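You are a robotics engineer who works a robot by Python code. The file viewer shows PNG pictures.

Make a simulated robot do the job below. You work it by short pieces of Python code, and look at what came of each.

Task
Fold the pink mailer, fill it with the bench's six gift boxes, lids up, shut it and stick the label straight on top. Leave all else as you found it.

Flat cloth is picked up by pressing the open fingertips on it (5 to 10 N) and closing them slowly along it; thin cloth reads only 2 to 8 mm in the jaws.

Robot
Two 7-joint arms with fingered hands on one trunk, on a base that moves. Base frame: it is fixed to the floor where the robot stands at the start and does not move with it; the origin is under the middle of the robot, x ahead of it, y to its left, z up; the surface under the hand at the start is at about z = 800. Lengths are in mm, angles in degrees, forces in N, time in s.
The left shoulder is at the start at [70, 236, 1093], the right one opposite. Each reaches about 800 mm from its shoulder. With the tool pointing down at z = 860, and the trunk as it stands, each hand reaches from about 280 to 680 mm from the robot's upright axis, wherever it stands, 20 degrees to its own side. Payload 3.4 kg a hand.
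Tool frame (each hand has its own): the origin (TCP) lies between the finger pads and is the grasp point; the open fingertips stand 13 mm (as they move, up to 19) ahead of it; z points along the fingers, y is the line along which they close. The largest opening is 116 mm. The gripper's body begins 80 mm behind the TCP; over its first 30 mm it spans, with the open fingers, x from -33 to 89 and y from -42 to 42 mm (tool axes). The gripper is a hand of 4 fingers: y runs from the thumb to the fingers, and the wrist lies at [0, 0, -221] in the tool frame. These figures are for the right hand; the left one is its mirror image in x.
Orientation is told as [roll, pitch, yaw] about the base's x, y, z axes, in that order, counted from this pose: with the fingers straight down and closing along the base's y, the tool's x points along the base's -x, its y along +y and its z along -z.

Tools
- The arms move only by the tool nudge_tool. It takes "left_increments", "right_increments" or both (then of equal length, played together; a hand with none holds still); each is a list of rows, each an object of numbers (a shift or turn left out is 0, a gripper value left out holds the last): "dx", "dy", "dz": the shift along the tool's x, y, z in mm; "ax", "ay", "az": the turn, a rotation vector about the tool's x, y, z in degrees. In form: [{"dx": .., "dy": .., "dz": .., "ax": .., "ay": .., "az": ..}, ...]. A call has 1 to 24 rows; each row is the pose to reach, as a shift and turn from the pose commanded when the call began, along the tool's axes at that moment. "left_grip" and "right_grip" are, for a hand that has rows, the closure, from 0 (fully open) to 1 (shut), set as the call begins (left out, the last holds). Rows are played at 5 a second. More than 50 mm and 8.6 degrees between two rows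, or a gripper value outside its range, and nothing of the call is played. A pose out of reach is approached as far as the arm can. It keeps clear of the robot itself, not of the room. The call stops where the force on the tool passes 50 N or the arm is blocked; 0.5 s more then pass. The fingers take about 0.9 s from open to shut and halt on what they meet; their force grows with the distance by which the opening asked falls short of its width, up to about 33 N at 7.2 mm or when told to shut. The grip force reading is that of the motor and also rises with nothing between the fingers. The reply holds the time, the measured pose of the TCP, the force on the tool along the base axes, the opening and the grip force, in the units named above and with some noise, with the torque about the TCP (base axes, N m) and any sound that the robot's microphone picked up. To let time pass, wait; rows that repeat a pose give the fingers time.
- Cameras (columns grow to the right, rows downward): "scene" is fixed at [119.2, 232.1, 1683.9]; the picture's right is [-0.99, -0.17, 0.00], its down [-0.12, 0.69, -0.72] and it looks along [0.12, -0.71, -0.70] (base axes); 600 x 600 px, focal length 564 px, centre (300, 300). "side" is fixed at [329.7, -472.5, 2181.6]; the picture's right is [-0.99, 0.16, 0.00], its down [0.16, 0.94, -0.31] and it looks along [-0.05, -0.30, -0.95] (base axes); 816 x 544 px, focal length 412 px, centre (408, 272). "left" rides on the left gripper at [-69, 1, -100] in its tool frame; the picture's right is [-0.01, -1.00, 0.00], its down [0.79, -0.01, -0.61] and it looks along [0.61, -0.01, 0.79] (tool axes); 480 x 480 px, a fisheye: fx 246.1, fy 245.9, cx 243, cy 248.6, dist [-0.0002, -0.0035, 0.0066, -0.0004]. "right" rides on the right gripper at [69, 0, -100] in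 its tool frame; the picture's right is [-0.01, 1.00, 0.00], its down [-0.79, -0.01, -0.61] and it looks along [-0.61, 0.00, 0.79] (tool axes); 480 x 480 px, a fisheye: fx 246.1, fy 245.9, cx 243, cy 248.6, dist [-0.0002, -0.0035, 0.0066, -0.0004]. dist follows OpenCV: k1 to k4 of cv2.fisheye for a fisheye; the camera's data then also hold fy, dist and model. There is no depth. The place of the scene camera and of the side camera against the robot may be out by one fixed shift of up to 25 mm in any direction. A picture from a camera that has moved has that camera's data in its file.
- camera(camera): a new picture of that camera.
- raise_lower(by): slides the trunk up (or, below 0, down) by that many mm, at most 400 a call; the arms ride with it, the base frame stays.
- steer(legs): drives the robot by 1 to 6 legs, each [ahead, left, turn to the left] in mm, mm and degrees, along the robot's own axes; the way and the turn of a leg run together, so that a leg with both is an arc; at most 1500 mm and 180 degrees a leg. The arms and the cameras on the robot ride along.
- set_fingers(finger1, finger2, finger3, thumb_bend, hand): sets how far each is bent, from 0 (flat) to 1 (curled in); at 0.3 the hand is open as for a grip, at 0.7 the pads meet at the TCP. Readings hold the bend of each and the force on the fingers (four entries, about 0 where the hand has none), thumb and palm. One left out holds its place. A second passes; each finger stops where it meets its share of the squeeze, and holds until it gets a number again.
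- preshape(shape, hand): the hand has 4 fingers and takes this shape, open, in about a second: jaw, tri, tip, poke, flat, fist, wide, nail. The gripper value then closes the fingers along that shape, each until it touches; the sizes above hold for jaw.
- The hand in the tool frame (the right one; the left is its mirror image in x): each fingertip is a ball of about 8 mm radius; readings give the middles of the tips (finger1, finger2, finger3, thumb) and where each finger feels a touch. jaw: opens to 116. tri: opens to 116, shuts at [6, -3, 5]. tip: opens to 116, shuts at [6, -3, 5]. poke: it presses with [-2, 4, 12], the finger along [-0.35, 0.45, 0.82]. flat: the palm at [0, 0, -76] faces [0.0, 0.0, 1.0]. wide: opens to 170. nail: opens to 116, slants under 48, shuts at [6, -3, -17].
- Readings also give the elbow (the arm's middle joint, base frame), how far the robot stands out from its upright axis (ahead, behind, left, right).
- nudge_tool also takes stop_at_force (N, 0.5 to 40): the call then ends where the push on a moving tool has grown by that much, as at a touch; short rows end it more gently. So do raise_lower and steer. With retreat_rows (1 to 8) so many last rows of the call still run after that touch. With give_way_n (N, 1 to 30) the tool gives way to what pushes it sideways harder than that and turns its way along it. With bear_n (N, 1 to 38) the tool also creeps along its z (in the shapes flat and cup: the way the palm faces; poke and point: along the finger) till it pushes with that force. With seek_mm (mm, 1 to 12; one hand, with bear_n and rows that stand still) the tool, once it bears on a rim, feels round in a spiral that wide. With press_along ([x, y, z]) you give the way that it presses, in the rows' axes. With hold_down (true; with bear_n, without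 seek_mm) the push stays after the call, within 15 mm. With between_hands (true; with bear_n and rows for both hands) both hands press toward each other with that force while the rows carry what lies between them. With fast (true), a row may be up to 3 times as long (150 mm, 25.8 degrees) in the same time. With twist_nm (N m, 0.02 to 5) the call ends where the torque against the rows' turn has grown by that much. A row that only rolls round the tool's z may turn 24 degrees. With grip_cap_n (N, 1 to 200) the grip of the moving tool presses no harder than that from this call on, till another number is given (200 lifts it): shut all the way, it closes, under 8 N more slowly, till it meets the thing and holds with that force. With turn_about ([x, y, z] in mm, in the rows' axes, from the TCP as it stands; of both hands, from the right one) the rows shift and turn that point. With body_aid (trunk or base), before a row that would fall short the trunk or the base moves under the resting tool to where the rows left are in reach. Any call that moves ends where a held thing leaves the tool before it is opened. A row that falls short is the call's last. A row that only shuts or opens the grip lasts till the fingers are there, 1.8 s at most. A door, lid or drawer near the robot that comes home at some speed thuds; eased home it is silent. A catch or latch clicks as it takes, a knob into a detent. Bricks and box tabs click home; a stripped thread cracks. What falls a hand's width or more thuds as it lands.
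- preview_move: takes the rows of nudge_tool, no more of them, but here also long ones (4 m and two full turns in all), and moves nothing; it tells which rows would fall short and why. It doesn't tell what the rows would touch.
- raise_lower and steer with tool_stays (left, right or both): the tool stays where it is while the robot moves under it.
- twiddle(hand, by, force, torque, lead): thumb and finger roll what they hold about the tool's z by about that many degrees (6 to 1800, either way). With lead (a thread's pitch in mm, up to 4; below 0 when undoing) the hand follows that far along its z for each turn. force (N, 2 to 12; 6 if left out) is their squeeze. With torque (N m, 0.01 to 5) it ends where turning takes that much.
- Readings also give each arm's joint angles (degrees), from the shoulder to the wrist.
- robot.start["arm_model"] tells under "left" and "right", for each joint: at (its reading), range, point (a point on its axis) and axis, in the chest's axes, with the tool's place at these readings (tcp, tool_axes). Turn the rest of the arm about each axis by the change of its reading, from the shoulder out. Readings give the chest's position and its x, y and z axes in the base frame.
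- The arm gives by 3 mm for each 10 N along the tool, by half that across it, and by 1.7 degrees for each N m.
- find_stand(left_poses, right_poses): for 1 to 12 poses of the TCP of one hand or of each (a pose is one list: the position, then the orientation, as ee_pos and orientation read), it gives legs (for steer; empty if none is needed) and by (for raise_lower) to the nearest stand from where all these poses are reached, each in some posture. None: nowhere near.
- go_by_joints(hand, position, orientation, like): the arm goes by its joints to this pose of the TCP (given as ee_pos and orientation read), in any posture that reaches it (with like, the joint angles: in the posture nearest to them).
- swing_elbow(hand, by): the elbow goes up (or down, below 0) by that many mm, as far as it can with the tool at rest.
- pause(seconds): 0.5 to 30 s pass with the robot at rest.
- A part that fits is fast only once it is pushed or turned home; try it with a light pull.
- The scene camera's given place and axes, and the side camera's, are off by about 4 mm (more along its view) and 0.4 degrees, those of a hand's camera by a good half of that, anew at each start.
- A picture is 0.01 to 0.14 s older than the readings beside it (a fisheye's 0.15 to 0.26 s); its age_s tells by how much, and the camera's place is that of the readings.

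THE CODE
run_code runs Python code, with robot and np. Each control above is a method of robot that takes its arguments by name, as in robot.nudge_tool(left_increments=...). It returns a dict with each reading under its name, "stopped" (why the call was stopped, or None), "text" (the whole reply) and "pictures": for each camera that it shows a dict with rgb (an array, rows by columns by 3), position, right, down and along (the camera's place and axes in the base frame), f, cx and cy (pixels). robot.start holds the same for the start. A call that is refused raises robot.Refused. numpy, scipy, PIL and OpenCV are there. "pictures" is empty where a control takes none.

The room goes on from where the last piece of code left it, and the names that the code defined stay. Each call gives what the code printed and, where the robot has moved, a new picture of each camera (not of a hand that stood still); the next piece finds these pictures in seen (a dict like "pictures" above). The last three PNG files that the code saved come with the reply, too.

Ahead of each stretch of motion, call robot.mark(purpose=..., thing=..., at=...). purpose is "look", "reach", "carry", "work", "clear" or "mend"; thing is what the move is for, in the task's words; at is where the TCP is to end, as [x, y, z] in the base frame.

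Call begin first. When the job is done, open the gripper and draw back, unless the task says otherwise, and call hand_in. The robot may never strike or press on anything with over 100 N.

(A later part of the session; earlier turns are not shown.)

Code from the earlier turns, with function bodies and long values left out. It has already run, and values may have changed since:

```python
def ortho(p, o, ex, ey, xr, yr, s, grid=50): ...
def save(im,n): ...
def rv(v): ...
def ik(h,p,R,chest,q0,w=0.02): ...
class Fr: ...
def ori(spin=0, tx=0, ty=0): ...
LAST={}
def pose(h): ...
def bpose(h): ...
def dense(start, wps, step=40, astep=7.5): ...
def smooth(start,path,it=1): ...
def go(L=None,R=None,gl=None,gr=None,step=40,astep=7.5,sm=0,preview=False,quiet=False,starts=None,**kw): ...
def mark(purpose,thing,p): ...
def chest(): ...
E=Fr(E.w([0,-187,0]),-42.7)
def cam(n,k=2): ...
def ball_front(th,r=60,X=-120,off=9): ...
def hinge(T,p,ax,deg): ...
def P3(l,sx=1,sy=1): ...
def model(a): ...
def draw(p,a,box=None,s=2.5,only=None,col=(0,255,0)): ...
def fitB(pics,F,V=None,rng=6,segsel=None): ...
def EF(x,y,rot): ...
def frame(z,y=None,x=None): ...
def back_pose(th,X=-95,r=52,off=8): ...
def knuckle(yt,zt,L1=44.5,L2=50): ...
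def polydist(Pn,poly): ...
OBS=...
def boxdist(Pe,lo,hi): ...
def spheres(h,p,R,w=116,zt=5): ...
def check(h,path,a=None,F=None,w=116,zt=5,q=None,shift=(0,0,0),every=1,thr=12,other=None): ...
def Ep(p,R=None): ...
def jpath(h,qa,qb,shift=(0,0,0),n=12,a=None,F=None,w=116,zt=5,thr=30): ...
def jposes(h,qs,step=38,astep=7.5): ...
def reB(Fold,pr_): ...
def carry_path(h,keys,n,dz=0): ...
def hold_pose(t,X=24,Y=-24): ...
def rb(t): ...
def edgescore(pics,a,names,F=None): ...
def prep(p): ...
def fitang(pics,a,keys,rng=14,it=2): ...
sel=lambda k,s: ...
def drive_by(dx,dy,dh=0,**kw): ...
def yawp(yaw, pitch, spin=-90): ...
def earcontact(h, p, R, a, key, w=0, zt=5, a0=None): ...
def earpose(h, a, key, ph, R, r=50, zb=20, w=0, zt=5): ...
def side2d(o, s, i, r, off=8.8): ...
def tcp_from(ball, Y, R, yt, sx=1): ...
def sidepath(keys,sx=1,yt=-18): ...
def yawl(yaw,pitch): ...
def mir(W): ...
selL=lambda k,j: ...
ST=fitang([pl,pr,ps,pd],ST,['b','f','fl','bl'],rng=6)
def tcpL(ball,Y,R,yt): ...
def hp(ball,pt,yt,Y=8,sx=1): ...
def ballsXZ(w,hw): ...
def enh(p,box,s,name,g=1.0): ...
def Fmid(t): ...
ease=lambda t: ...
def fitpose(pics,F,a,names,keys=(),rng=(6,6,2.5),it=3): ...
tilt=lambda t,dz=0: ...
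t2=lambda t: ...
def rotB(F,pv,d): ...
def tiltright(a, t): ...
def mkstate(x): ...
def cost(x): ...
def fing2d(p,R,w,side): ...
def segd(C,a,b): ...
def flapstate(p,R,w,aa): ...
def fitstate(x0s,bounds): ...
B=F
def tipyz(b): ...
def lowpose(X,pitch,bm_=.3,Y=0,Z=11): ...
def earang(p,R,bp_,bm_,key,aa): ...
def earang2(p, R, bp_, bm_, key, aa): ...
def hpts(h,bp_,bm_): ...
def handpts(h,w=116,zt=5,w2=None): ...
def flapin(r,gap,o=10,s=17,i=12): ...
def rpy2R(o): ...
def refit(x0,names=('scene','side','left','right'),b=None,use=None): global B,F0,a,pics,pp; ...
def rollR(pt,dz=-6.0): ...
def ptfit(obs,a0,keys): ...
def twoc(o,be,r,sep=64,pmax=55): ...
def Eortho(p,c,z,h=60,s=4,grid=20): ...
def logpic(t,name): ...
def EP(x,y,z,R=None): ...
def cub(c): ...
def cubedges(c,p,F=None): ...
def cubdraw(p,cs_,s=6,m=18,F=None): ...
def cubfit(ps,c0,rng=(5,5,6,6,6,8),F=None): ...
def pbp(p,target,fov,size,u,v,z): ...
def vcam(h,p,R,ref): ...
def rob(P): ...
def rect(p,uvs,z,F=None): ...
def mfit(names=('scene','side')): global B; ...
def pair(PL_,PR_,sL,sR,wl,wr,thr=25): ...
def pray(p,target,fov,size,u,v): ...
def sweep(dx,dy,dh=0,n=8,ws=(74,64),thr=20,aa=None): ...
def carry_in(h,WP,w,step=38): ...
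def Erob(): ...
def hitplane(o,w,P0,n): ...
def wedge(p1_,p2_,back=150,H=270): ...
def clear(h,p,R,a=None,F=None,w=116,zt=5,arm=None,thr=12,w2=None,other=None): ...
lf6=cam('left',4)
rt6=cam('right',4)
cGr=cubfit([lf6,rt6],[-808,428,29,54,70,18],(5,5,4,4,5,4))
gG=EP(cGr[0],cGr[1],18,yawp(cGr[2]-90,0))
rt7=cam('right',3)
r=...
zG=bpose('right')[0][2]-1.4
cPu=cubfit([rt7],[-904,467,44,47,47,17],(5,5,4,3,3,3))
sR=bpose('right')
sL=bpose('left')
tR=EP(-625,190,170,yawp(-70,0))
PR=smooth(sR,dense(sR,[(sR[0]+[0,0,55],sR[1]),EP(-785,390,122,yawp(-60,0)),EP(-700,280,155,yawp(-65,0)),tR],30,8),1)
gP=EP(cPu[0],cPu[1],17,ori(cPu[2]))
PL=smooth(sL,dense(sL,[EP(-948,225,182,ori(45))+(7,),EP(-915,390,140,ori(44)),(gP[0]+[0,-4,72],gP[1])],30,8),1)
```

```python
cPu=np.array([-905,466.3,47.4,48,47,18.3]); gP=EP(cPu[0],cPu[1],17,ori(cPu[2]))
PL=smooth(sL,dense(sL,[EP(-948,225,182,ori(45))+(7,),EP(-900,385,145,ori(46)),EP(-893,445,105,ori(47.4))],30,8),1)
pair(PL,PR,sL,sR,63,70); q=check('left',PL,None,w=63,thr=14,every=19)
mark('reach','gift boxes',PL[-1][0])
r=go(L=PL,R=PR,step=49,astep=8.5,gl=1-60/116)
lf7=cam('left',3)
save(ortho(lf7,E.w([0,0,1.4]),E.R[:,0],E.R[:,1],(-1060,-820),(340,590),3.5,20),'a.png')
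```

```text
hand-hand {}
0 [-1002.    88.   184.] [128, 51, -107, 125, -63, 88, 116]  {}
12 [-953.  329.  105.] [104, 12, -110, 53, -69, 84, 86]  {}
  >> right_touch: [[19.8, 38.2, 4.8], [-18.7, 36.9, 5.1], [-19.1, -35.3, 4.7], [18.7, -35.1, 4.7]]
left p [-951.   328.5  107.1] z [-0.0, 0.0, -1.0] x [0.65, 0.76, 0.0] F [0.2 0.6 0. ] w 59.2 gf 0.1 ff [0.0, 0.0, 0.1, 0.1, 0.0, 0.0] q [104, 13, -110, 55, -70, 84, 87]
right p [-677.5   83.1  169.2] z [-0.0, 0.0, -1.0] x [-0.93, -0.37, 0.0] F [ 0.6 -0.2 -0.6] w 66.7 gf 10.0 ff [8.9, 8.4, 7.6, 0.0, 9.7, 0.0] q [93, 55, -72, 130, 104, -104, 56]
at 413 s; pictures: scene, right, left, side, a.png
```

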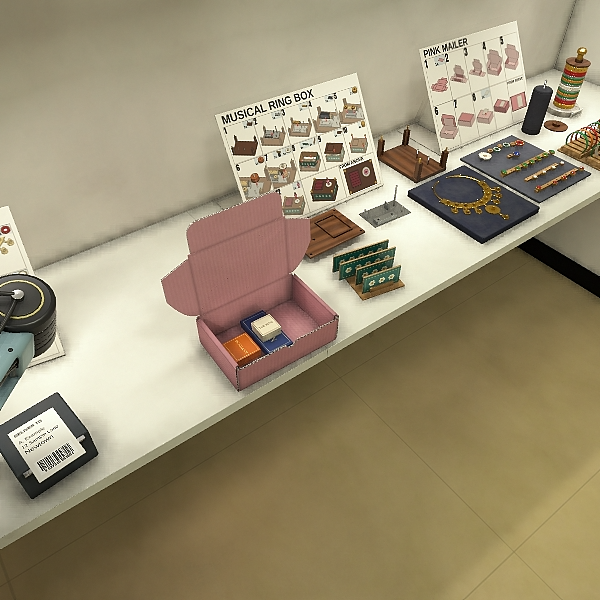

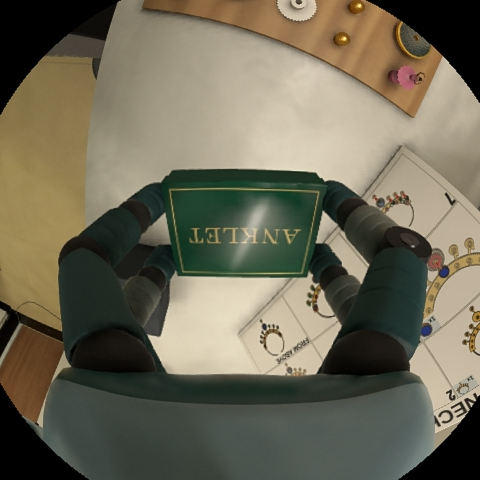

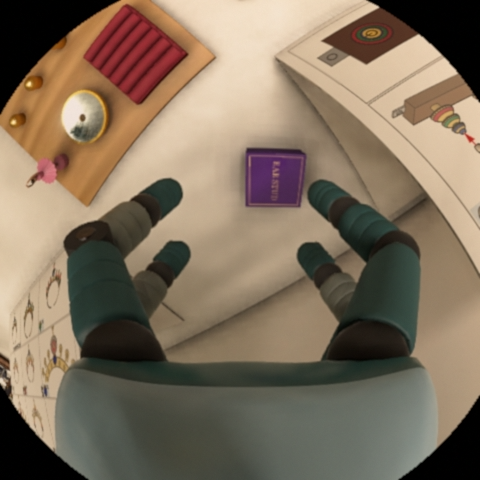

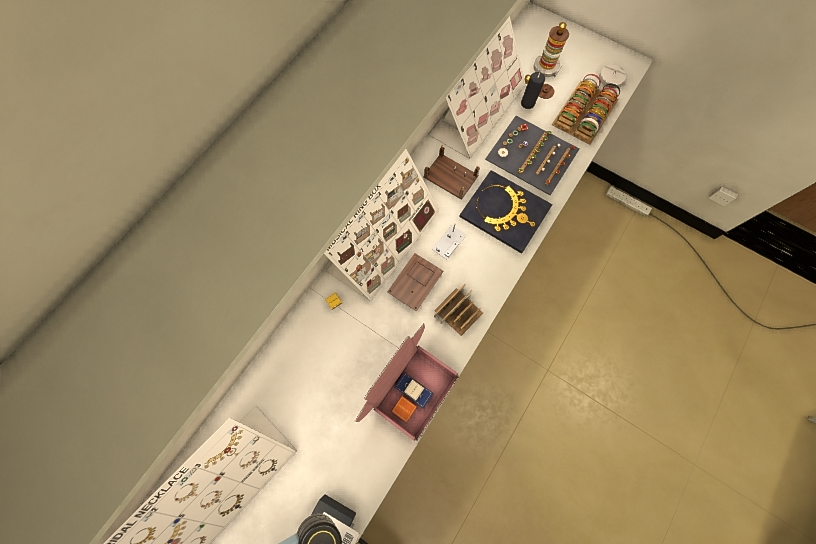

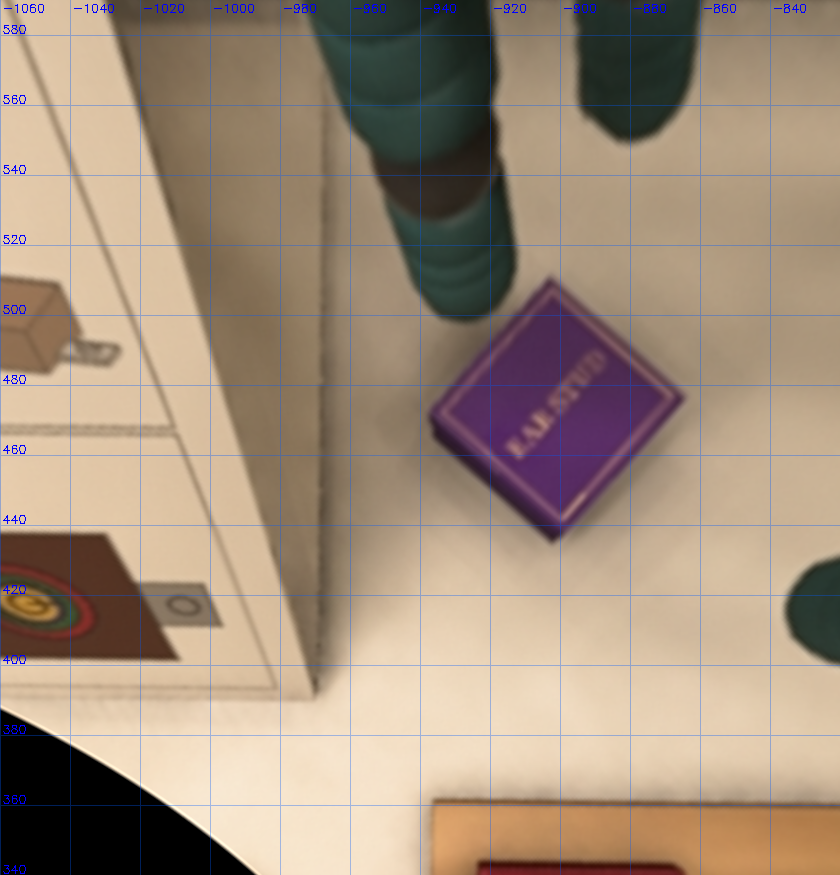

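```python
c_=cubfit([lf7],[-903,468.5,47,48,47,18.3],(3,3,2,1.5,1.5,.5)); cPu=c_
gP=EP(c_[0],c_[1],17.5,ori(c_[2])); sL=bpose('left')
PL=smooth(sL,dense(sL,[EP(-898,462,68,gP[1] if False else ori(c_[2])),(gP[0]+[1,0,28],gP[1]),(gP[0]+[0,0,8],gP[1],12),gP],22,8),1)
q=check('left',PL,None,w=60,thr=8,every=19)
mark('reach','gift boxes',gP[0])
r=go(L=PL,step=49,astep=8.5)
if not r.get('stopped') and np.linalg.norm(LAST['left_force'])<3 and max(LAST['left_finger forces'])<1:
    sL=bpose('left'); r=go(L=[sL,sL,sL],gl=1,grip_cap_n=10)
```

```text
[-903.5  467.7   48.3   47.4   48.    18.8] -49.6
0 [-955.  337.   88.] [101, 11, -110, 50, -70, 83, 85]  {}
3 [-962.  351.   46.] [95, 8, -111, 42, -71, 81, 81]  {'knuck-earc': 7}
4 [-963.  351.   36.] [94, 8, -111, 41, -71, 80, 80]  {'knuck-earc': 6}
5 [-964.  351.   26.] [93, 7, -112, 41, -72, 79, 80]  {'knuck-earc': 6}
6 [-964.  351.   18.] [92, 7, -112, 40, -72, 78, 80]  {'tip-bench': 3, 'knuck-earc': 6}
  >> right_touch: [[18.7, 39.1, 4.7], [-18.7, 37.1, 4.4], [-19.6, -36.0, 5.3], [18.1, -35.0, 4.3]]
left p [-962.9  352.1   17. ] z [0.0, -0.0, -1.0] x [0.64, 0.77, -0.0] F [ 0.4 -0.6 -0.1] w 59.2 gf 0.1 ff [0.0, 0.0, 0.1, 0.1, 0.0, 0.0] q [92, 8, -111, 40, -72, 78, 80]
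  >> left_touch: [[-18.8, 24.1, 5.3], [18.8, 24.1, 4.4], [19.4, -24.6, 4.3], [-17.6, -23.1, 4.2]]
  >> right_touch: [[19.1, 38.3, 4.4], [-17.6, 36.7, 4.9], [-19.2, -35.2, 4.9], [17.9, -35.3, 4.0]]
left p [-962.9  351.9   17.1] z [0.0, -0.0, -1.0] x [0.64, 0.77, -0.0] F [-0.1 -0.4  0.4] w 42.6 gf 10.6 ff [8.7, 8.4, 7.7, 0.0, 9.4, 0.1] q [92, 8, -111, 40, -72, 78, 80]
at 417 s; pictures: scene, left, side
```

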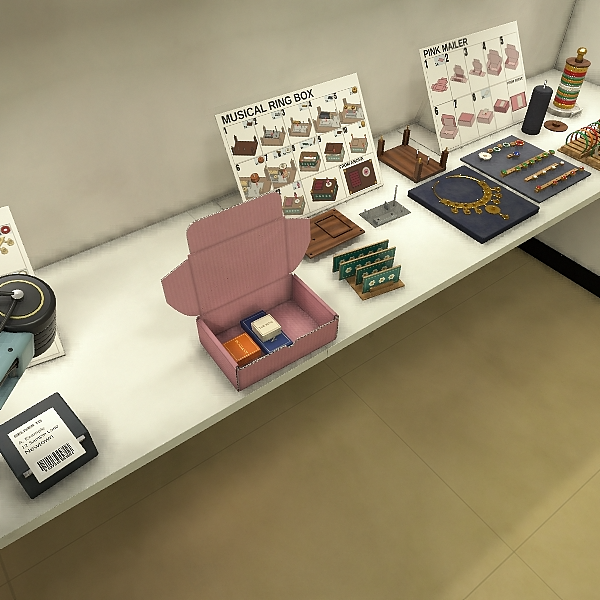

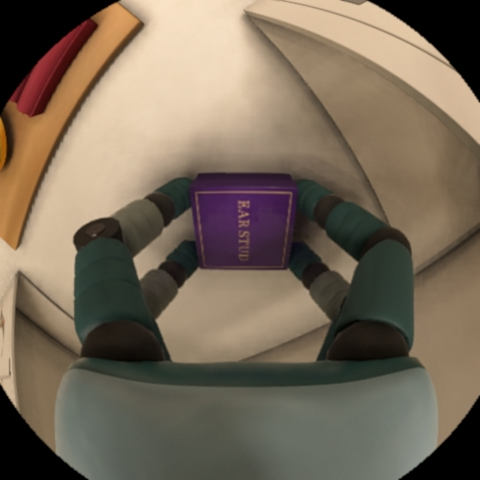

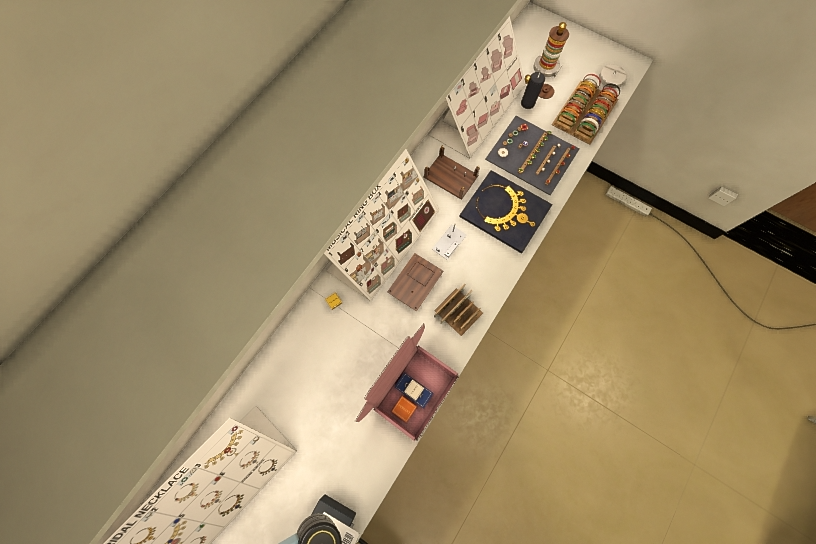

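```python
zP=bpose('left')[0][2]-1.4
sL=bpose('left'); sR=bpose('right')
PL=smooth(sL,dense(sL,[EP(-900,464,50,ori(48)),EP(-890,440,110,ori(47)),EP(-900,370,155,ori(38)),EP(-950,200,172,ori(10))],32,8),1)
PR=dense(sR,[EP(-615,185,170,yawp(-88,0))],30,3)
q=check('left',PL,None,w=44,thr=12,every=19); q=check('right',PR,None,w=68,thr=12,every=19); pair(PL,PR,sL,sR,44,68)
mark('carry','gift boxes',PL[-1][0])
r=go(L=PL,R=PR,step=49,astep=8.5)
sh=np.r_[np.array([20,-365.])-Erob(),0]; sweep(sh[0],sh[1],n=30,ws=(44,68),thr=35)
```

```text
0 [-962.  350.   34.] [94, 8, -111, 42, -72, 80, 81]  {'knuck-earc': 11}
13 [-1001.    82.   172.] [122, 53, -102, 128, -67, 89, 83]  {}
0 [-674.   83.  169.] [92, 56, -72, 130, 104, -104, 58]  {}
5 [-666.   78.  170.] [93, 58, -73, 131, 105, -104, 72]  {}
hand-hand {}
  >> left_touch: [[-19.2, 23.6, 5.2], [19.1, 24.1, 4.9], [18.4, -24.2, 3.8], [-18.4, -23.1, 4.3]]
  >> right_touch: [[19.0, 38.0, 4.9], [-17.9, 37.5, 4.9], [-18.7, -35.9, 5.2], [18.0, -34.8, 4.1]]
left p [-1001.7    80.7   171.1] z [0.0, 0.0, -1.0] x [0.98, 0.21, 0.0] F [-0.7  0.   0.2] w 42.9 gf 10.5 ff [9.1, 8.0, 8.1, 0.0, 9.3, 0.0] q [124, 54, -104, 128, -66, 89, 83]
right p [-667.    76.7  171.9] z [-0.0, -0.0, -1.0] x [-1.0, -0.07, 0.0] F [-0.1  0.7 -0.4] w 66.7 gf 10.2 ff [8.9, 8.4, 7.6, 0.0, 9.8, 0.0] q [95, 58, -74, 131, 106, -104, 73]
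left [-132.  -13.  171.] {}
right [202. -29. 172.] {}
at 421 s; pictures: scene, right, left, side
```

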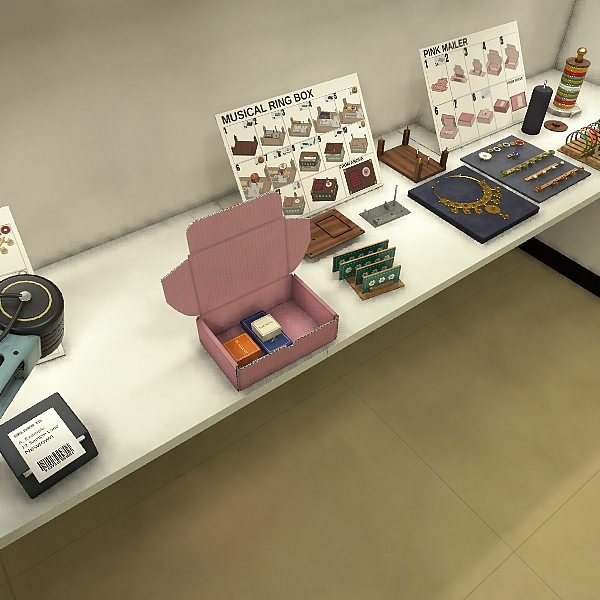

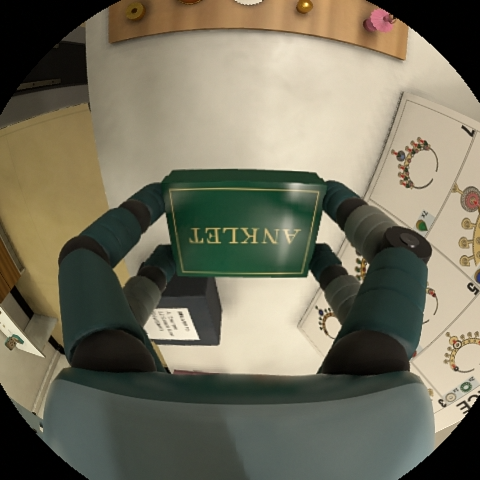

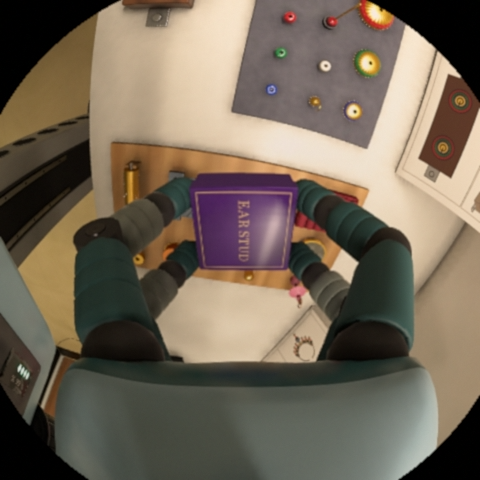

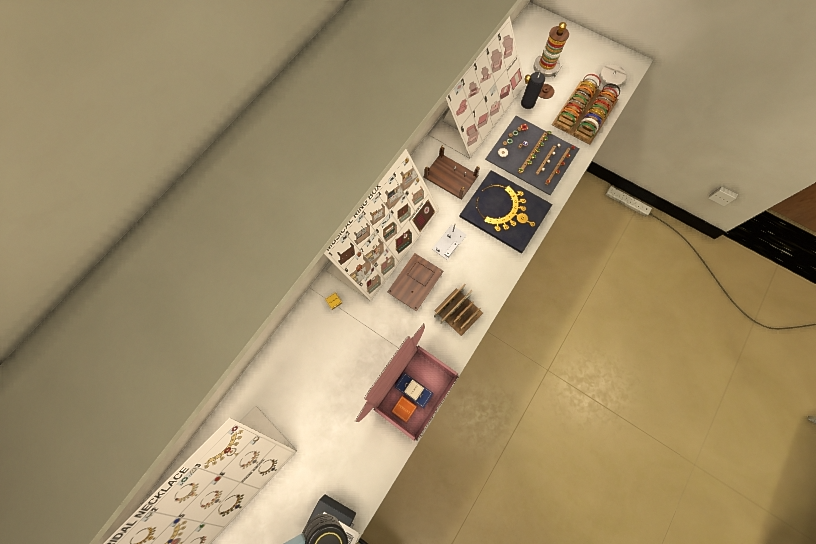

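```python
scF=cam('scene',8); sdF=cam('side',8)
F,aa=fitpose([scF,sdF],B,ST,['f','dr','dl','tuck','lid'],keys=(),rng=(4,4,1.5)); B=F
mark('carry','gift boxes',EP(202,-29,172))
r=drive_by(sh[0],sh[1]); print(E.l(pose('left')[0]),E.l(pose('right')[0]),Erob(),LAST['robot x, y, heading'])
rt8=cam('right',3); lf8=cam('left',3)
ins=[np.array([0,7,90,108,53,22.]),np.array([-66,1,0,55,55,20.])]
ins=[cubfit([scF,sdF],c,(5,5,4,1,1,1),F=B) for c in ins]
save(np.hstack([cubdraw(sdF,ins,F=B),cubdraw(scF,ins,F=B)]),'a.png')
save(draw(rt8,ST,(180,60,480,360),3,only=['base','f','b','or','ir','il']),'r.png')
```

```text
E [47.4 84.3  0. ] -2.07 {}
  >> left_touch: [[-18.7, 24.0, 4.1], [18.7, 24.1, 4.1], [19.3, -23.4, 4.8], [-18.6, -23.2, 4.0]]
  >> right_touch: [[19.2, 38.0, 4.8], [-18.7, 37.3, 4.4], [-18.1, -35.6, 4.7], [17.5, -34.5, 4.1]]
[-128.4  -12.   171.2] [205.  -27.4 172.2] [  26.2 -363.7] [-16.6, -195.3, -43.7]
[  0.9   5.9  90.2 108.   52.6  21.8] -121.7
[-62.6   1.1  -1.   56.   56.   21. ] -110.6
at 426 s; pictures: scene, right, left, side, a.png, r.png
```

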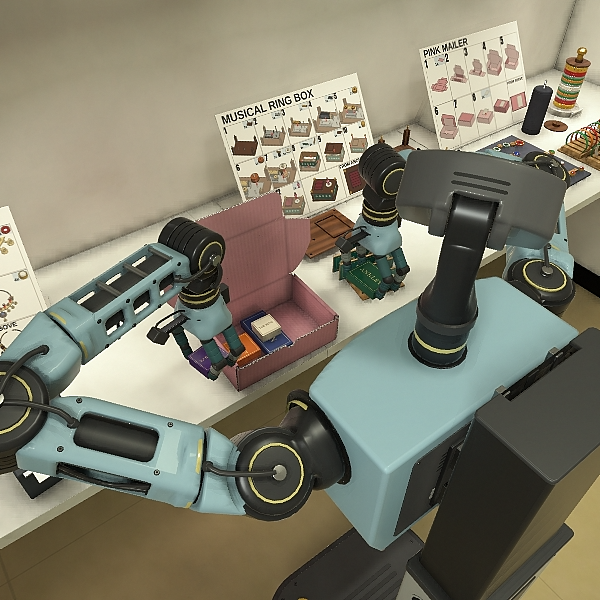

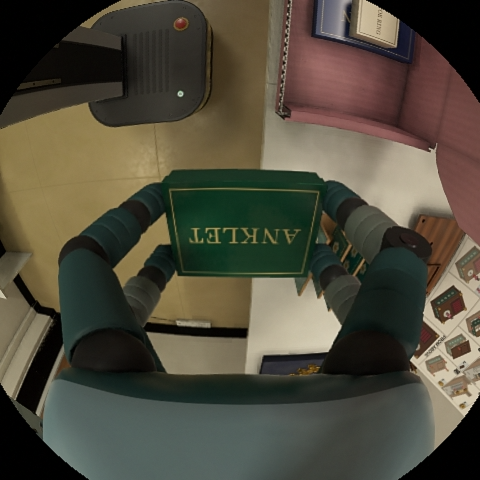

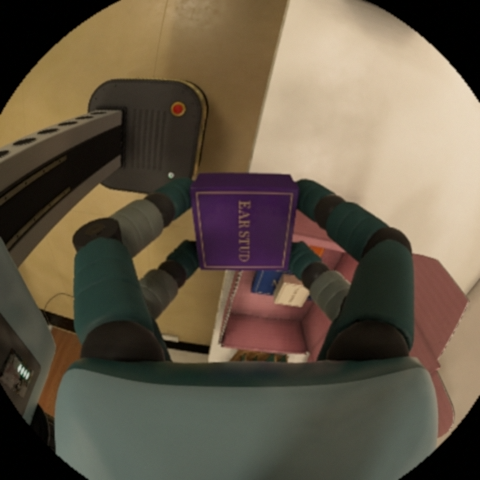

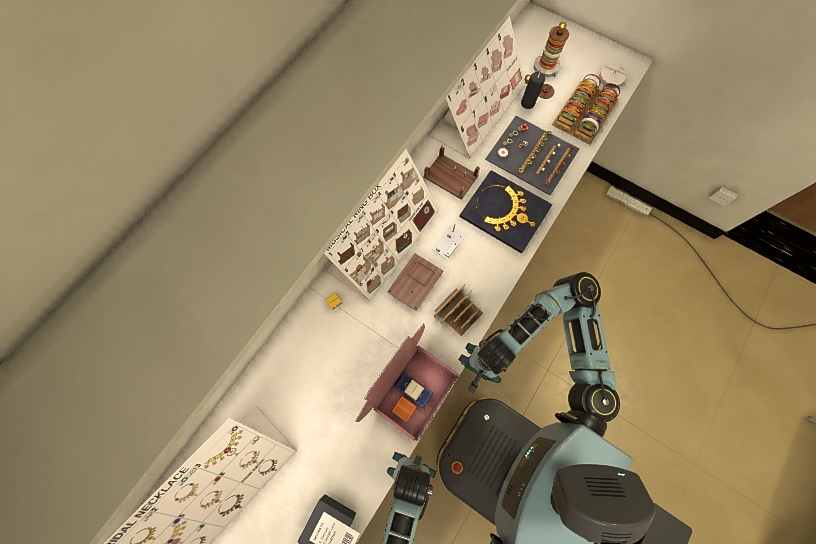

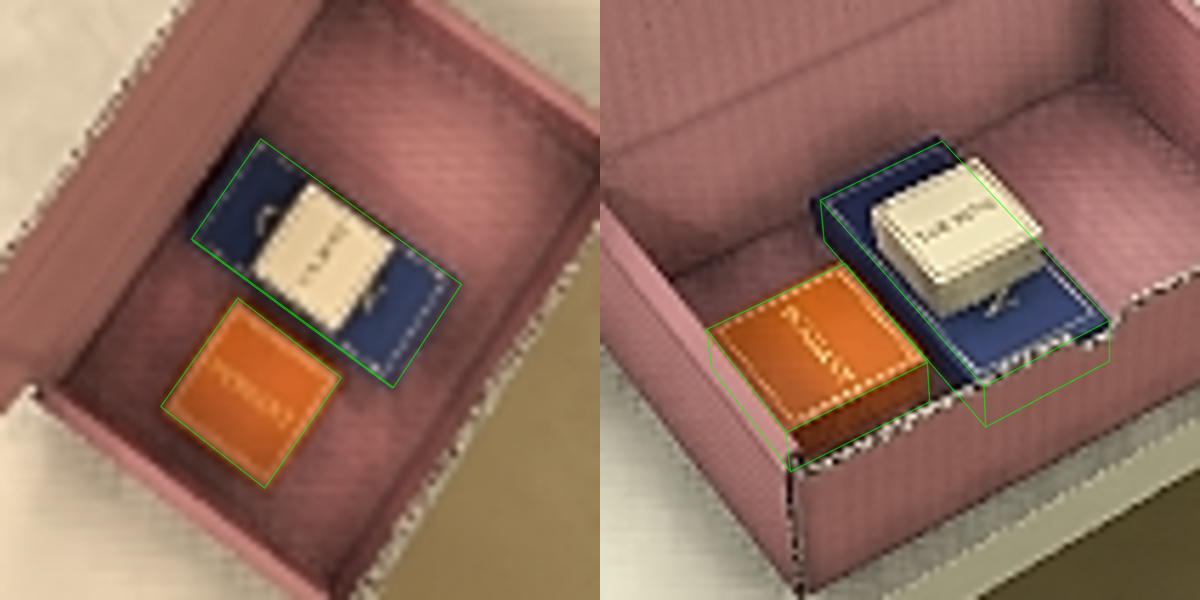

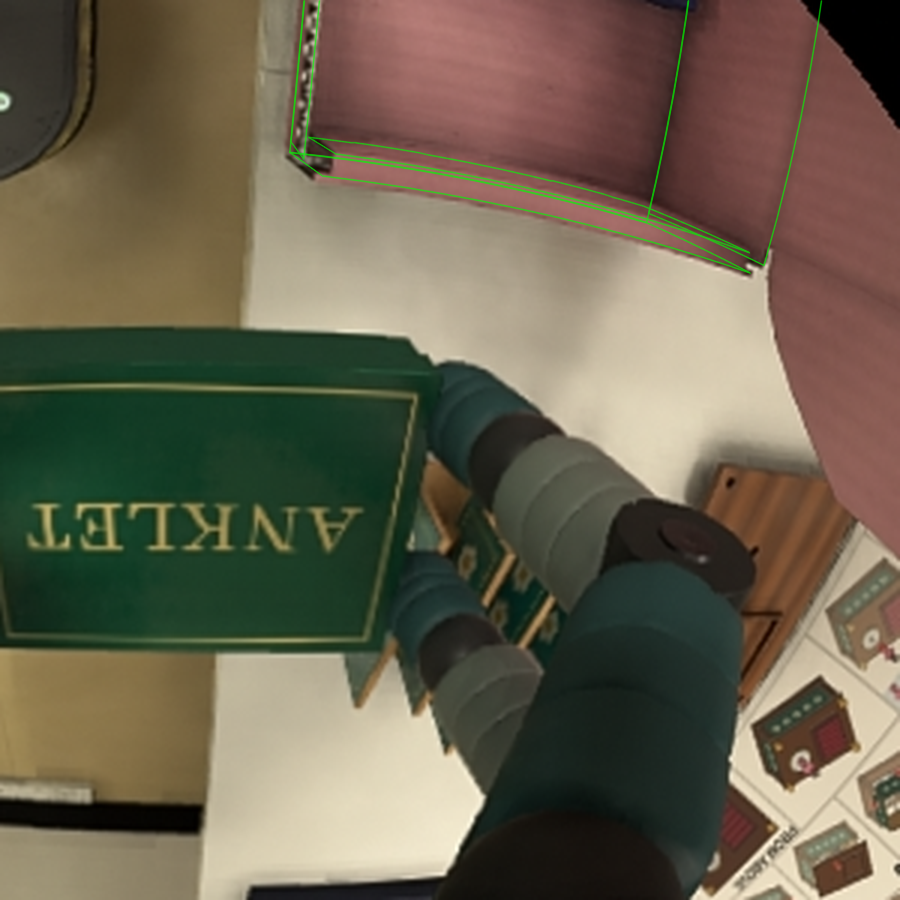

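```python
sL=bpose('left'); sR=bpose('right'); pg=np.array([65,0,3+zG+.8]); Rg=yawp(-90,0)
PR=smooth(sR,dense(sR,[(pg+[22,-20,112],Rg),(pg+[0,0,72],Rg),(pg+[0,0,8],Rg,22),(pg,Rg,5)],32,8),1)
PL=dense(sL,[(np.array([-165,-35,145.]),ori(2))],10,8)
q=check('right',PR,ST,w=68,thr=10,every=19); pair(PL,PR,sL,sR,44,68)
mark('carry','gift boxes',pg)
r=go(L=PL,R=PR,step=49,astep=8.5)
```

```text
0 [143. -84. 162.] [94, 53, -76, 126, 102, -102, 73]  {}
9 [65.  0. 22.] [82, 32, -89, 102, 83, -88, 71]  {'tip-bench': 8, 'tip-base': 6}
10 [65.  0. 18.] [82, 32, -90, 102, 83, -87, 71]  {'tip-bench': 4, 'tip-base': 2}
hand-hand {}
  >> left_touch: [[-18.9, 22.8, 4.3], [19.2, 23.3, 4.4], [19.2, -24.1, 4.2], [-17.6, -23.8, 5.7]]
  >> right_touch: [[19.1, 37.7, 5.0], [-17.7, 36.7, 5.0], [-19.9, -36.1, 4.7], [17.8, -35.6, 4.0]]
left p [-165.9  -34.6  145.2] z [0.0, -0.0, -1.0] x [1.0, 0.04, 0.0] F [-0.4  0.1 -0.8] w 42.8 gf 10.3 ff [8.7, 9.5, 9.8, 0.0, 8.3, 0.1] q [116, 46, -106, 114, -72, 86, 66]
right p [64.7 -0.  19.5] z [0.01, 0.0, -1.0] x [-1.0, 0.0, -0.01] F [-0.6  0.6  1.5] w 66.4 gf 9.9 ff [8.9, 8.6, 7.5, 0.1, 9.7, 0.0] q [81, 32, -89, 102, 82, -88, 72]
at 429 s; pictures: scene, right, left, side
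```

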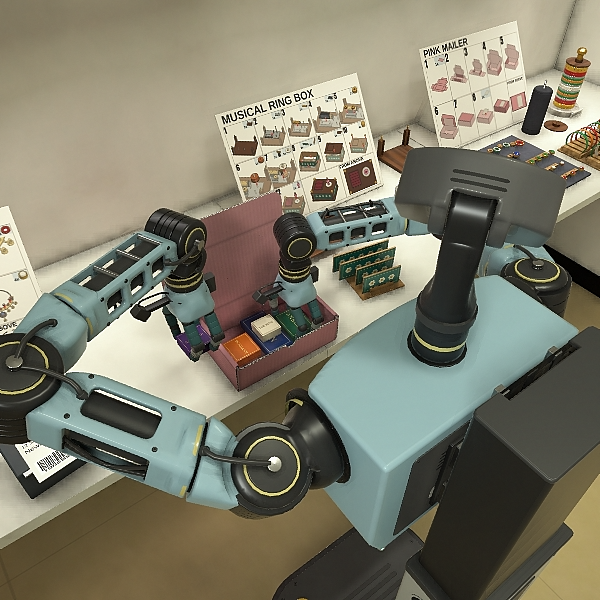

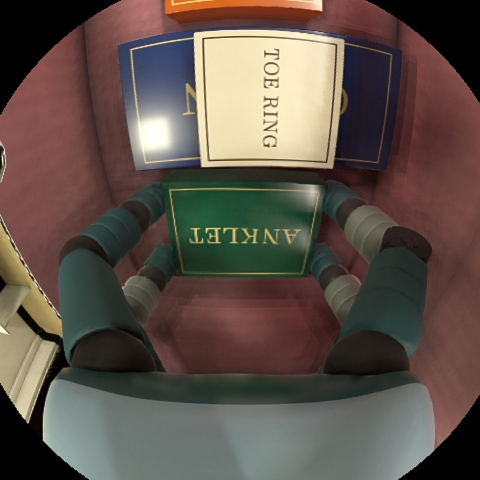

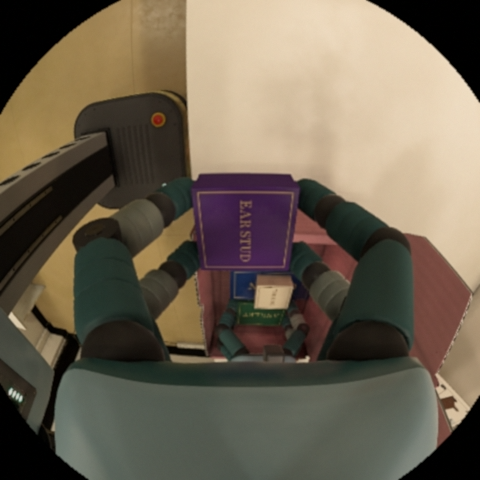

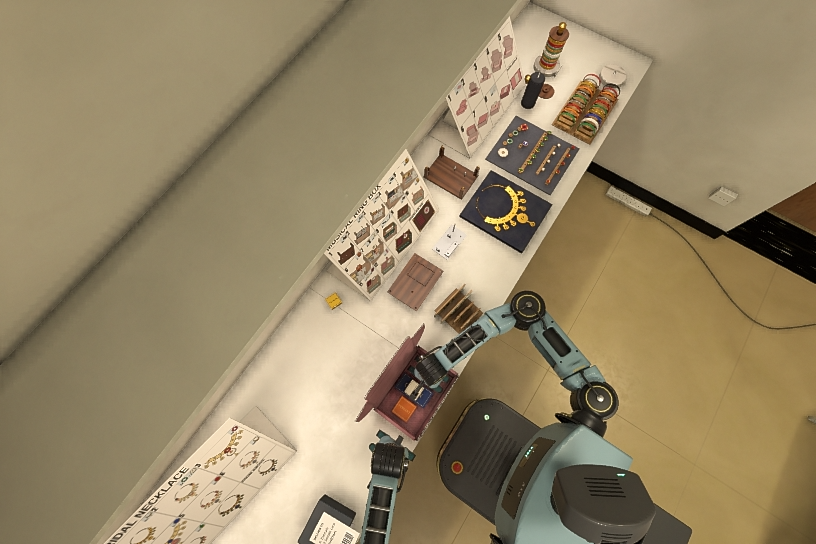

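```python
def Ehead(): return LAST['robot x, y, heading'][2]-E.head
def fromstand(xy,hd,x,y,z,R):
    # pose (E) wanted at stand xy,hd -> the same robot-relative pose at the present stand (B)
    Rz=rv([0,0,Ehead()-hd]); d=Rz@np.array([x-xy[0],y-xy[1],0.]); r0=Erob(); return EP(r0[0]+d[0],r0[1]+d[1],z,Rz@R)
SY=((110,-190),20)
tR=fromstand(*SY,335,262,140,yawp(-105,0)); print(E.l(B.w(tR[0])))
sL=bpose('left'); sR=bpose('right'); ppu=np.array([-64,1,3+19.5+zP+1]); Ro=ori(0)
PR=smooth(sR,dense(sR,[(sR[0]+[0,0,50],Rg),(sR[0]+[12,-5,100],Rg),(np.array([190,-40,138.]),yawp(-105,0)),tR],34,8),1)
PL=smooth(sL,dense(sL,[(np.array([-150,-28,143.]),Ro,5),(ppu+[-18,-4,82],Ro,25),(ppu+[0,0,50],Ro),(ppu+[0,0,6],Ro,16),(ppu,Ro,4)],32,8),1)
print(len(PL),len(PR)); q=check('right',PR,ST,w=80,thr=6,every=19); q=check('left',PL,ST,w=44,thr=10,every=19); pair(PL,PR,sL,sR,44,80)
```

```text
[398.3 -22.4 140. ]
15 14
0 [65. -0. 44.] [83, 32, -87, 103, 84, -91, 71]  {}
13 [355. -94. 140.] [90, 93, -76, 126, 98, -101, 68]  {}
0 [-162.  -33.  145.] [116, 45, -106, 113, -72, 86, 66]  {}
14 [-64.   1.  39.] [103, 22, -110, 97, -80, 74, 71]  {}
hand-hand {}
at 429 s; pictures: none, as the robot has not moved
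```

```python
mark('carry','gift boxes',ppu)
r=go(L=PL,R=PR,step=49,astep=8.5,gr=1-81/116)
if not r.get('stopped') and LAST['left_force'][2]<1.2:
    r=go(L=[(ppu+[0,0,-2.5],Ro),(ppu+[0,0,-5],Ro)],stop_at_force=2,starts={'left':(ppu,Ro)})
```

```text
>> left_touch: [[-18.9, 23.3, 3.6], [19.0, 23.0, 3.9], [18.8, -24.0, 3.4], [-17.5, -24.3, 5.9]]
left p [-63.3   0.1  39.1] z [0.0, 0.0, -1.0] x [1.0, -0.0, 0.0] F [-0.7 -0.3  0.9] w 42.8 gf 9.7 ff [8.9, 9.4, 9.7, 0.1, 8.4, 0.0] q [104, 23, -110, 98, -80, 73, 70]
right p [356.5 -93.  137.9] z [-0.0, -0.01, -1.0] x [-0.83, 0.56, 0.0] F [-0.1  0.2  0.8] w 81.4 gf 0.0 ff [0.0, 0.0, 0.1, 0.0, 0.0, 0.1] q [89, 93, -75, 126, 98, -101, 69]
  >> left_touch: [[-19.1, 24.1, 3.4], [19.3, 22.8, 4.2], [19.2, -23.7, 4.0], [-17.8, -23.8, 4.5]]
  >> stopped in row 2 (left hand): the force on the tool changed by as much as was asked; the commanded pose now lies on the row's line, as far along as the tool got
STOPPED: stopped in row 2 (left hand): the force on the tool changed by as much as was asked; the commanded pose now lies on the row's line, as far along as the tool got
left p [-62.8   0.3  39.3] z [0.0, 0.0, -1.0] x [1.0, -0.0, 0.0] F [-0.5  0.6  0.1] w 42.9 gf 10.1 ff [8.1, 8.9, 9.0, 0.0, 8.2, 0.0] q [104, 23, -110, 98, -80, 74, 70]
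at 435 s; pictures: scene, right, left, side
```

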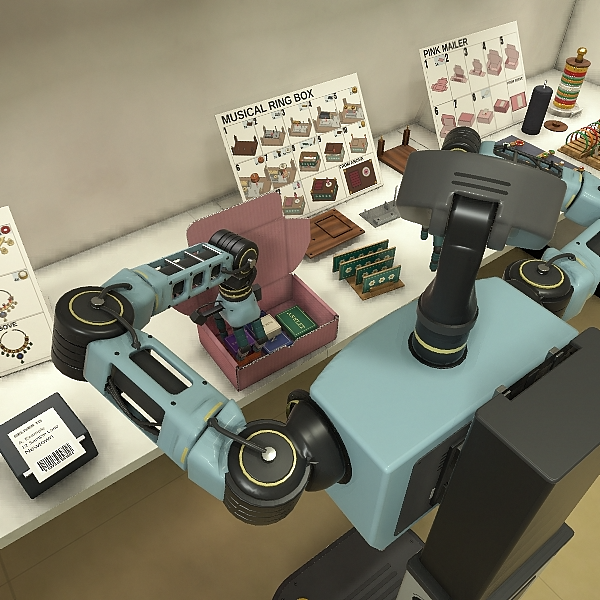

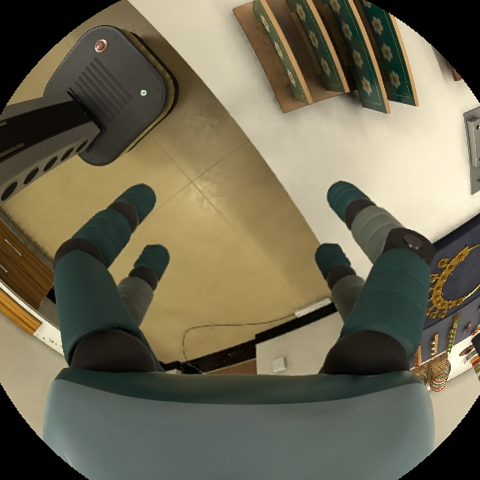

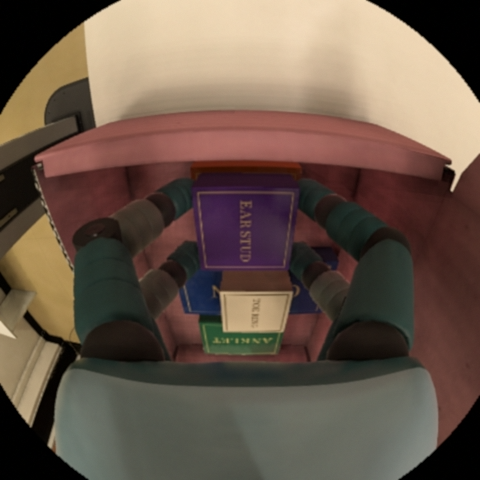

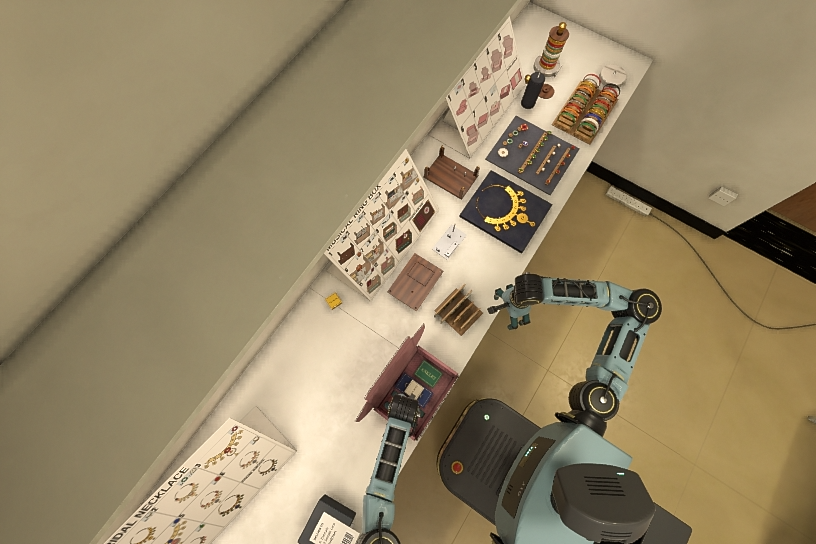

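```python
sL=bpose('left'); tL=fromstand(*SY,-175,35,160,ori(50)); print(E.l(B.w(tL[0])))
PL=smooth(sL,dense(sL,[(sL[0]+[0,0,45],Ro),(sL[0]+[-6,-6,85],Ro),tL],34,8),1); q=check('left',PL,ST,w=58,thr=8,every=19)
mark('clear','gift boxes',tL[0])
r=go(L=PL,step=49,astep=8.5,gl=1-58/116)
OBS['rack']=([268,32,0],[436,176,75])
sh=np.r_[np.array(SY[0])-Erob(),0]; dh=SY[1]-Ehead(); sweep(sh[0],sh[1],dh,n=12,ws=(58,81),thr=30)
def chest_at(xy,hd):
    cp,cR=chest(); r0=E.w([*Erob(),0]); r1=E.w([*xy,0]); Rz=rv([0,0,hd-Ehead()]); return Rz@(cp-r0)+r1,Rz@cR
def check_at(st,h,path,a_,w,q=None,thr=12,every=19,other=None):
    ch=chest_at(*st); q=np.array(LAST[h+'_joint angles'] if q is None else q)
    for i,(p,R) in enumerate(path):
        q,e,pts=ik(h,B.w(p),B.R@R,ch,q); c=clear(h,p,R,a_[i] if isinstance(a_,list) else a_,None,w,5,pts,thr,other=other)
        if c or e>.5 or i%every==0 or i==len(path)-1: print(i,p.round(),np.round(q).astype(int).tolist(),'ERR %.1f'%e if e>.5 else '',c)
    return q
cYe=np.array([142.5,478,-22,40,40,17]); gY=EP(142.5,478,17.5,yawp(-112,0))
P1=dense(EP(335,262,140,yawp(-105,0)),[EP(200,345,135,yawp(-110,0)),EP(140,440,105,yawp(-112,0)),(gY[0]+[-2,0,45],gY[1]),gY],36,8)
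q=check_at(SY,'right',P1,ST,58,thr=25,every=4)
```

```text
[-159.2  -51.5  160. ]
0 [-63.   0.  62.] [105, 23, -109, 98, -77, 76, 70]  {}
9 [-202. -143.  160.] [126, 64, -106, 139, -67, 90, 103]  {}
left p [-201.2 -142.   161.1] z [0.0, 0.0, -1.0] x [0.86, 0.52, 0.0] F [ 0.1 -0.6  0.1] w 58.0 gf 0.1 ff [0.0, 0.0, 0.0, 0.0, 0.1, 0.1] q [126, 64, -105, 139, -67, 90, 102]
left [-175.   36.  161.] {}
right [336. 264. 138.] {}
0 [253. 204. 139.] [89, 86, -76, 122, 97, -101, 73]  {}
4 [143. 266. 135.] [90, 59, -78, 102, 92, -101, 83]  {}
6 [111. 312. 120.] [89, 48, -80, 87, 89, -99, 79]  {'knuck-music': 9, 'fing-music': 9, 'tip-music': 9}
7 [ 96. 336. 112.] [89, 43, -81, 78, 88, -98, 76]  {'knuck-music': 10, 'fing-music': 12, 'tip-music': 19}
8 [ 80. 359. 105.] [89, 36, -82, 67, 87, -97, 72]  {'knuck-music': 25}
10 [ 79. 397.  62.] [86, 29, -84, 50, 85, -92, 63]  {'plug-music': 21}
11 [ 80. 397.  40.] [84, 29, -84, 50, 84, -89, 63]  {'knuck-music': 24, 'plug-music': 20}
12 [ 81. 397.  18.] [82, 28, -84, 49, 84, -87, 62]  {'fing-bench': 14, 'tip-bench': 3, 'knuck-music': 23, 'wrist-music': 23, 'plug-music': 19, 'forearm-music': 19}
at 437 s; pictures: scene, left, side
```

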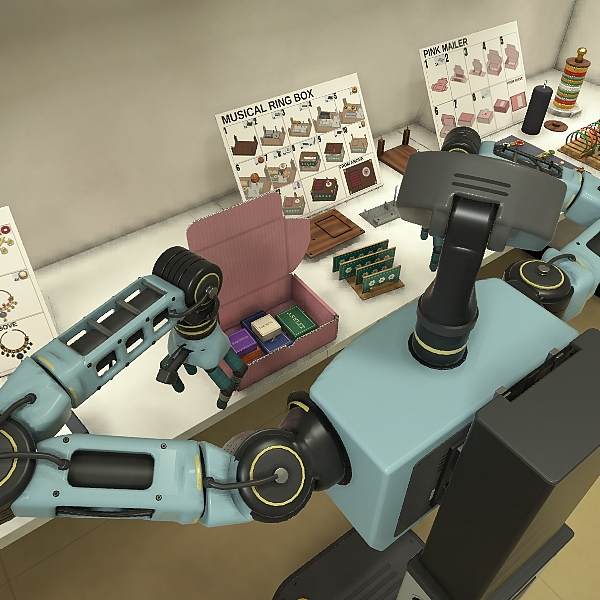

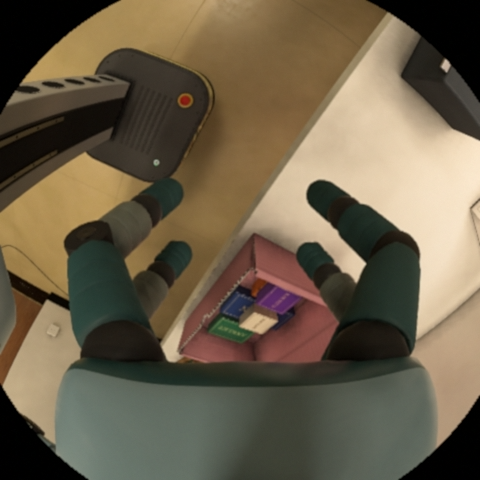

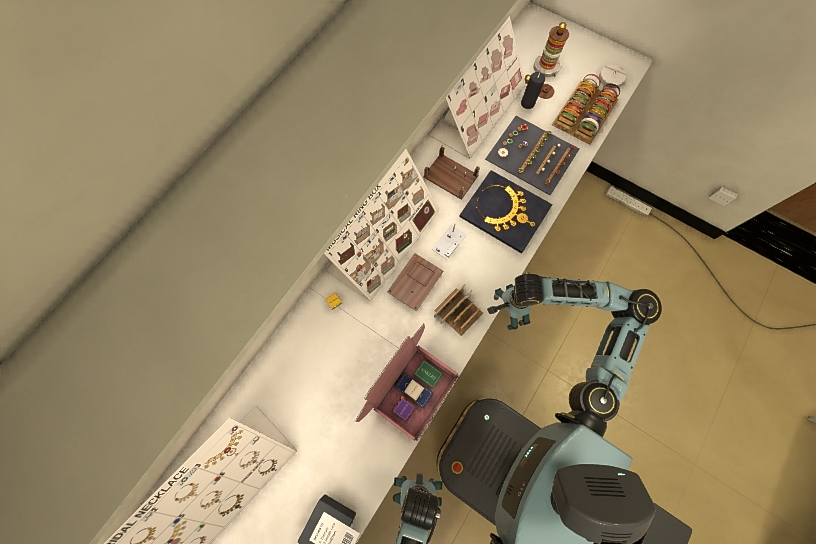

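```python
mark('reach','gift boxes',EP(135,450,95))
r=drive_by(sh[0],sh[1],dh); print(E.l(pose('left')[0]),E.l(pose('right')[0]),Erob(),Ehead())
sR=bpose('right')
PR=smooth(sR,dense(sR,[EP(205,315,135,yawp(-110,0)),EP(135,395,115,yawp(-112,0)),EP(136,462,82,yawp(-112,0))],36,8),1)
q=check('right',PR,ST,w=60,thr=22,every=19)
```

```text
[-176.    36.8  158.6] [336.1 266.9 136.4] [ 109.3 -188.8] 20.200000000000003
0 [249. 204. 136.] [89, 85, -76, 122, 97, -101, 74]  {}
10 [ 75. 381.  82.] [88, 32, -83, 59, 86, -94, 68]  {}
at 439 s; pictures: scene, right, left, side
```

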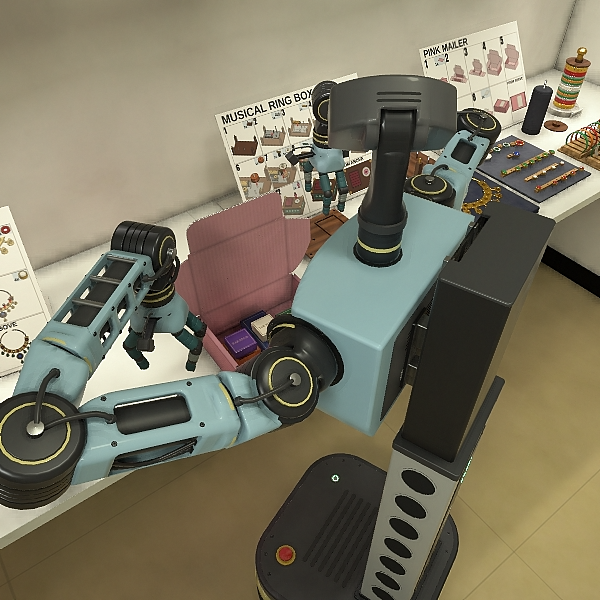

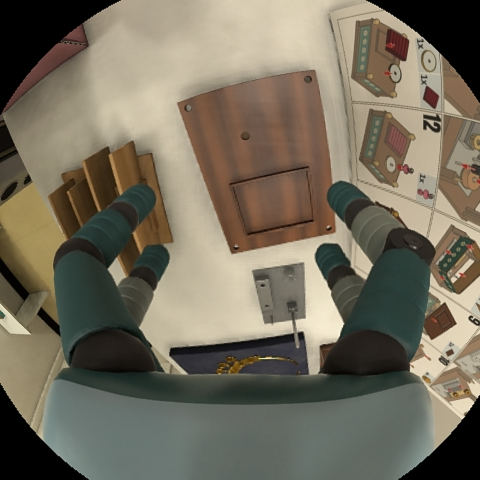

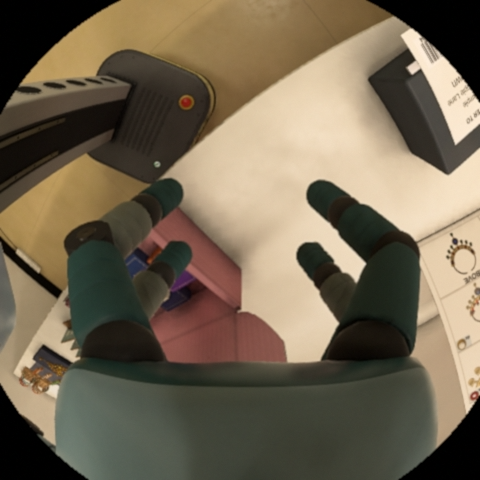

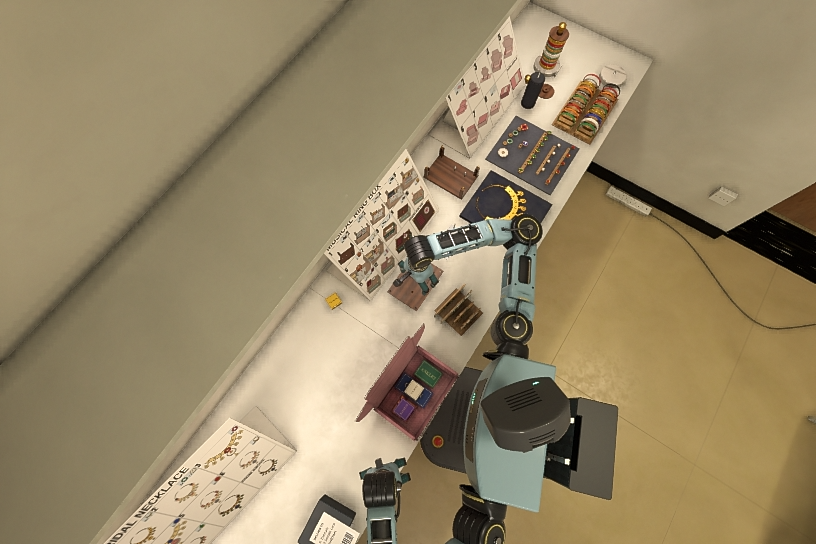

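```python
r=go(R=PR,step=49,astep=8.5,gr=1-60/116)
rt9=cam('right',3); cYe=cubfit([rt9],[142.5,478,-22,41,41,18],(6,6,5,3,3,3)); save(cubdraw(rt9,[cYe]),'a.png')
```

```text
right p [ 73.4 379.7  84. ] z [0.01, 0.01, -1.0] x [-0.94, 0.34, -0.0] F [ 0.8  0.1 -0.3] w 59.8 gf 0.0 ff [0.0, 0.0, 0.1, 0.1, 0.0, 0.0] q [87, 33, -81, 61, 84, -95, 69]
[141.2 479.7 -22.6  39.7  40.4  18.8] -40.8
at 443 s; pictures: scene, right, side, a.png
```

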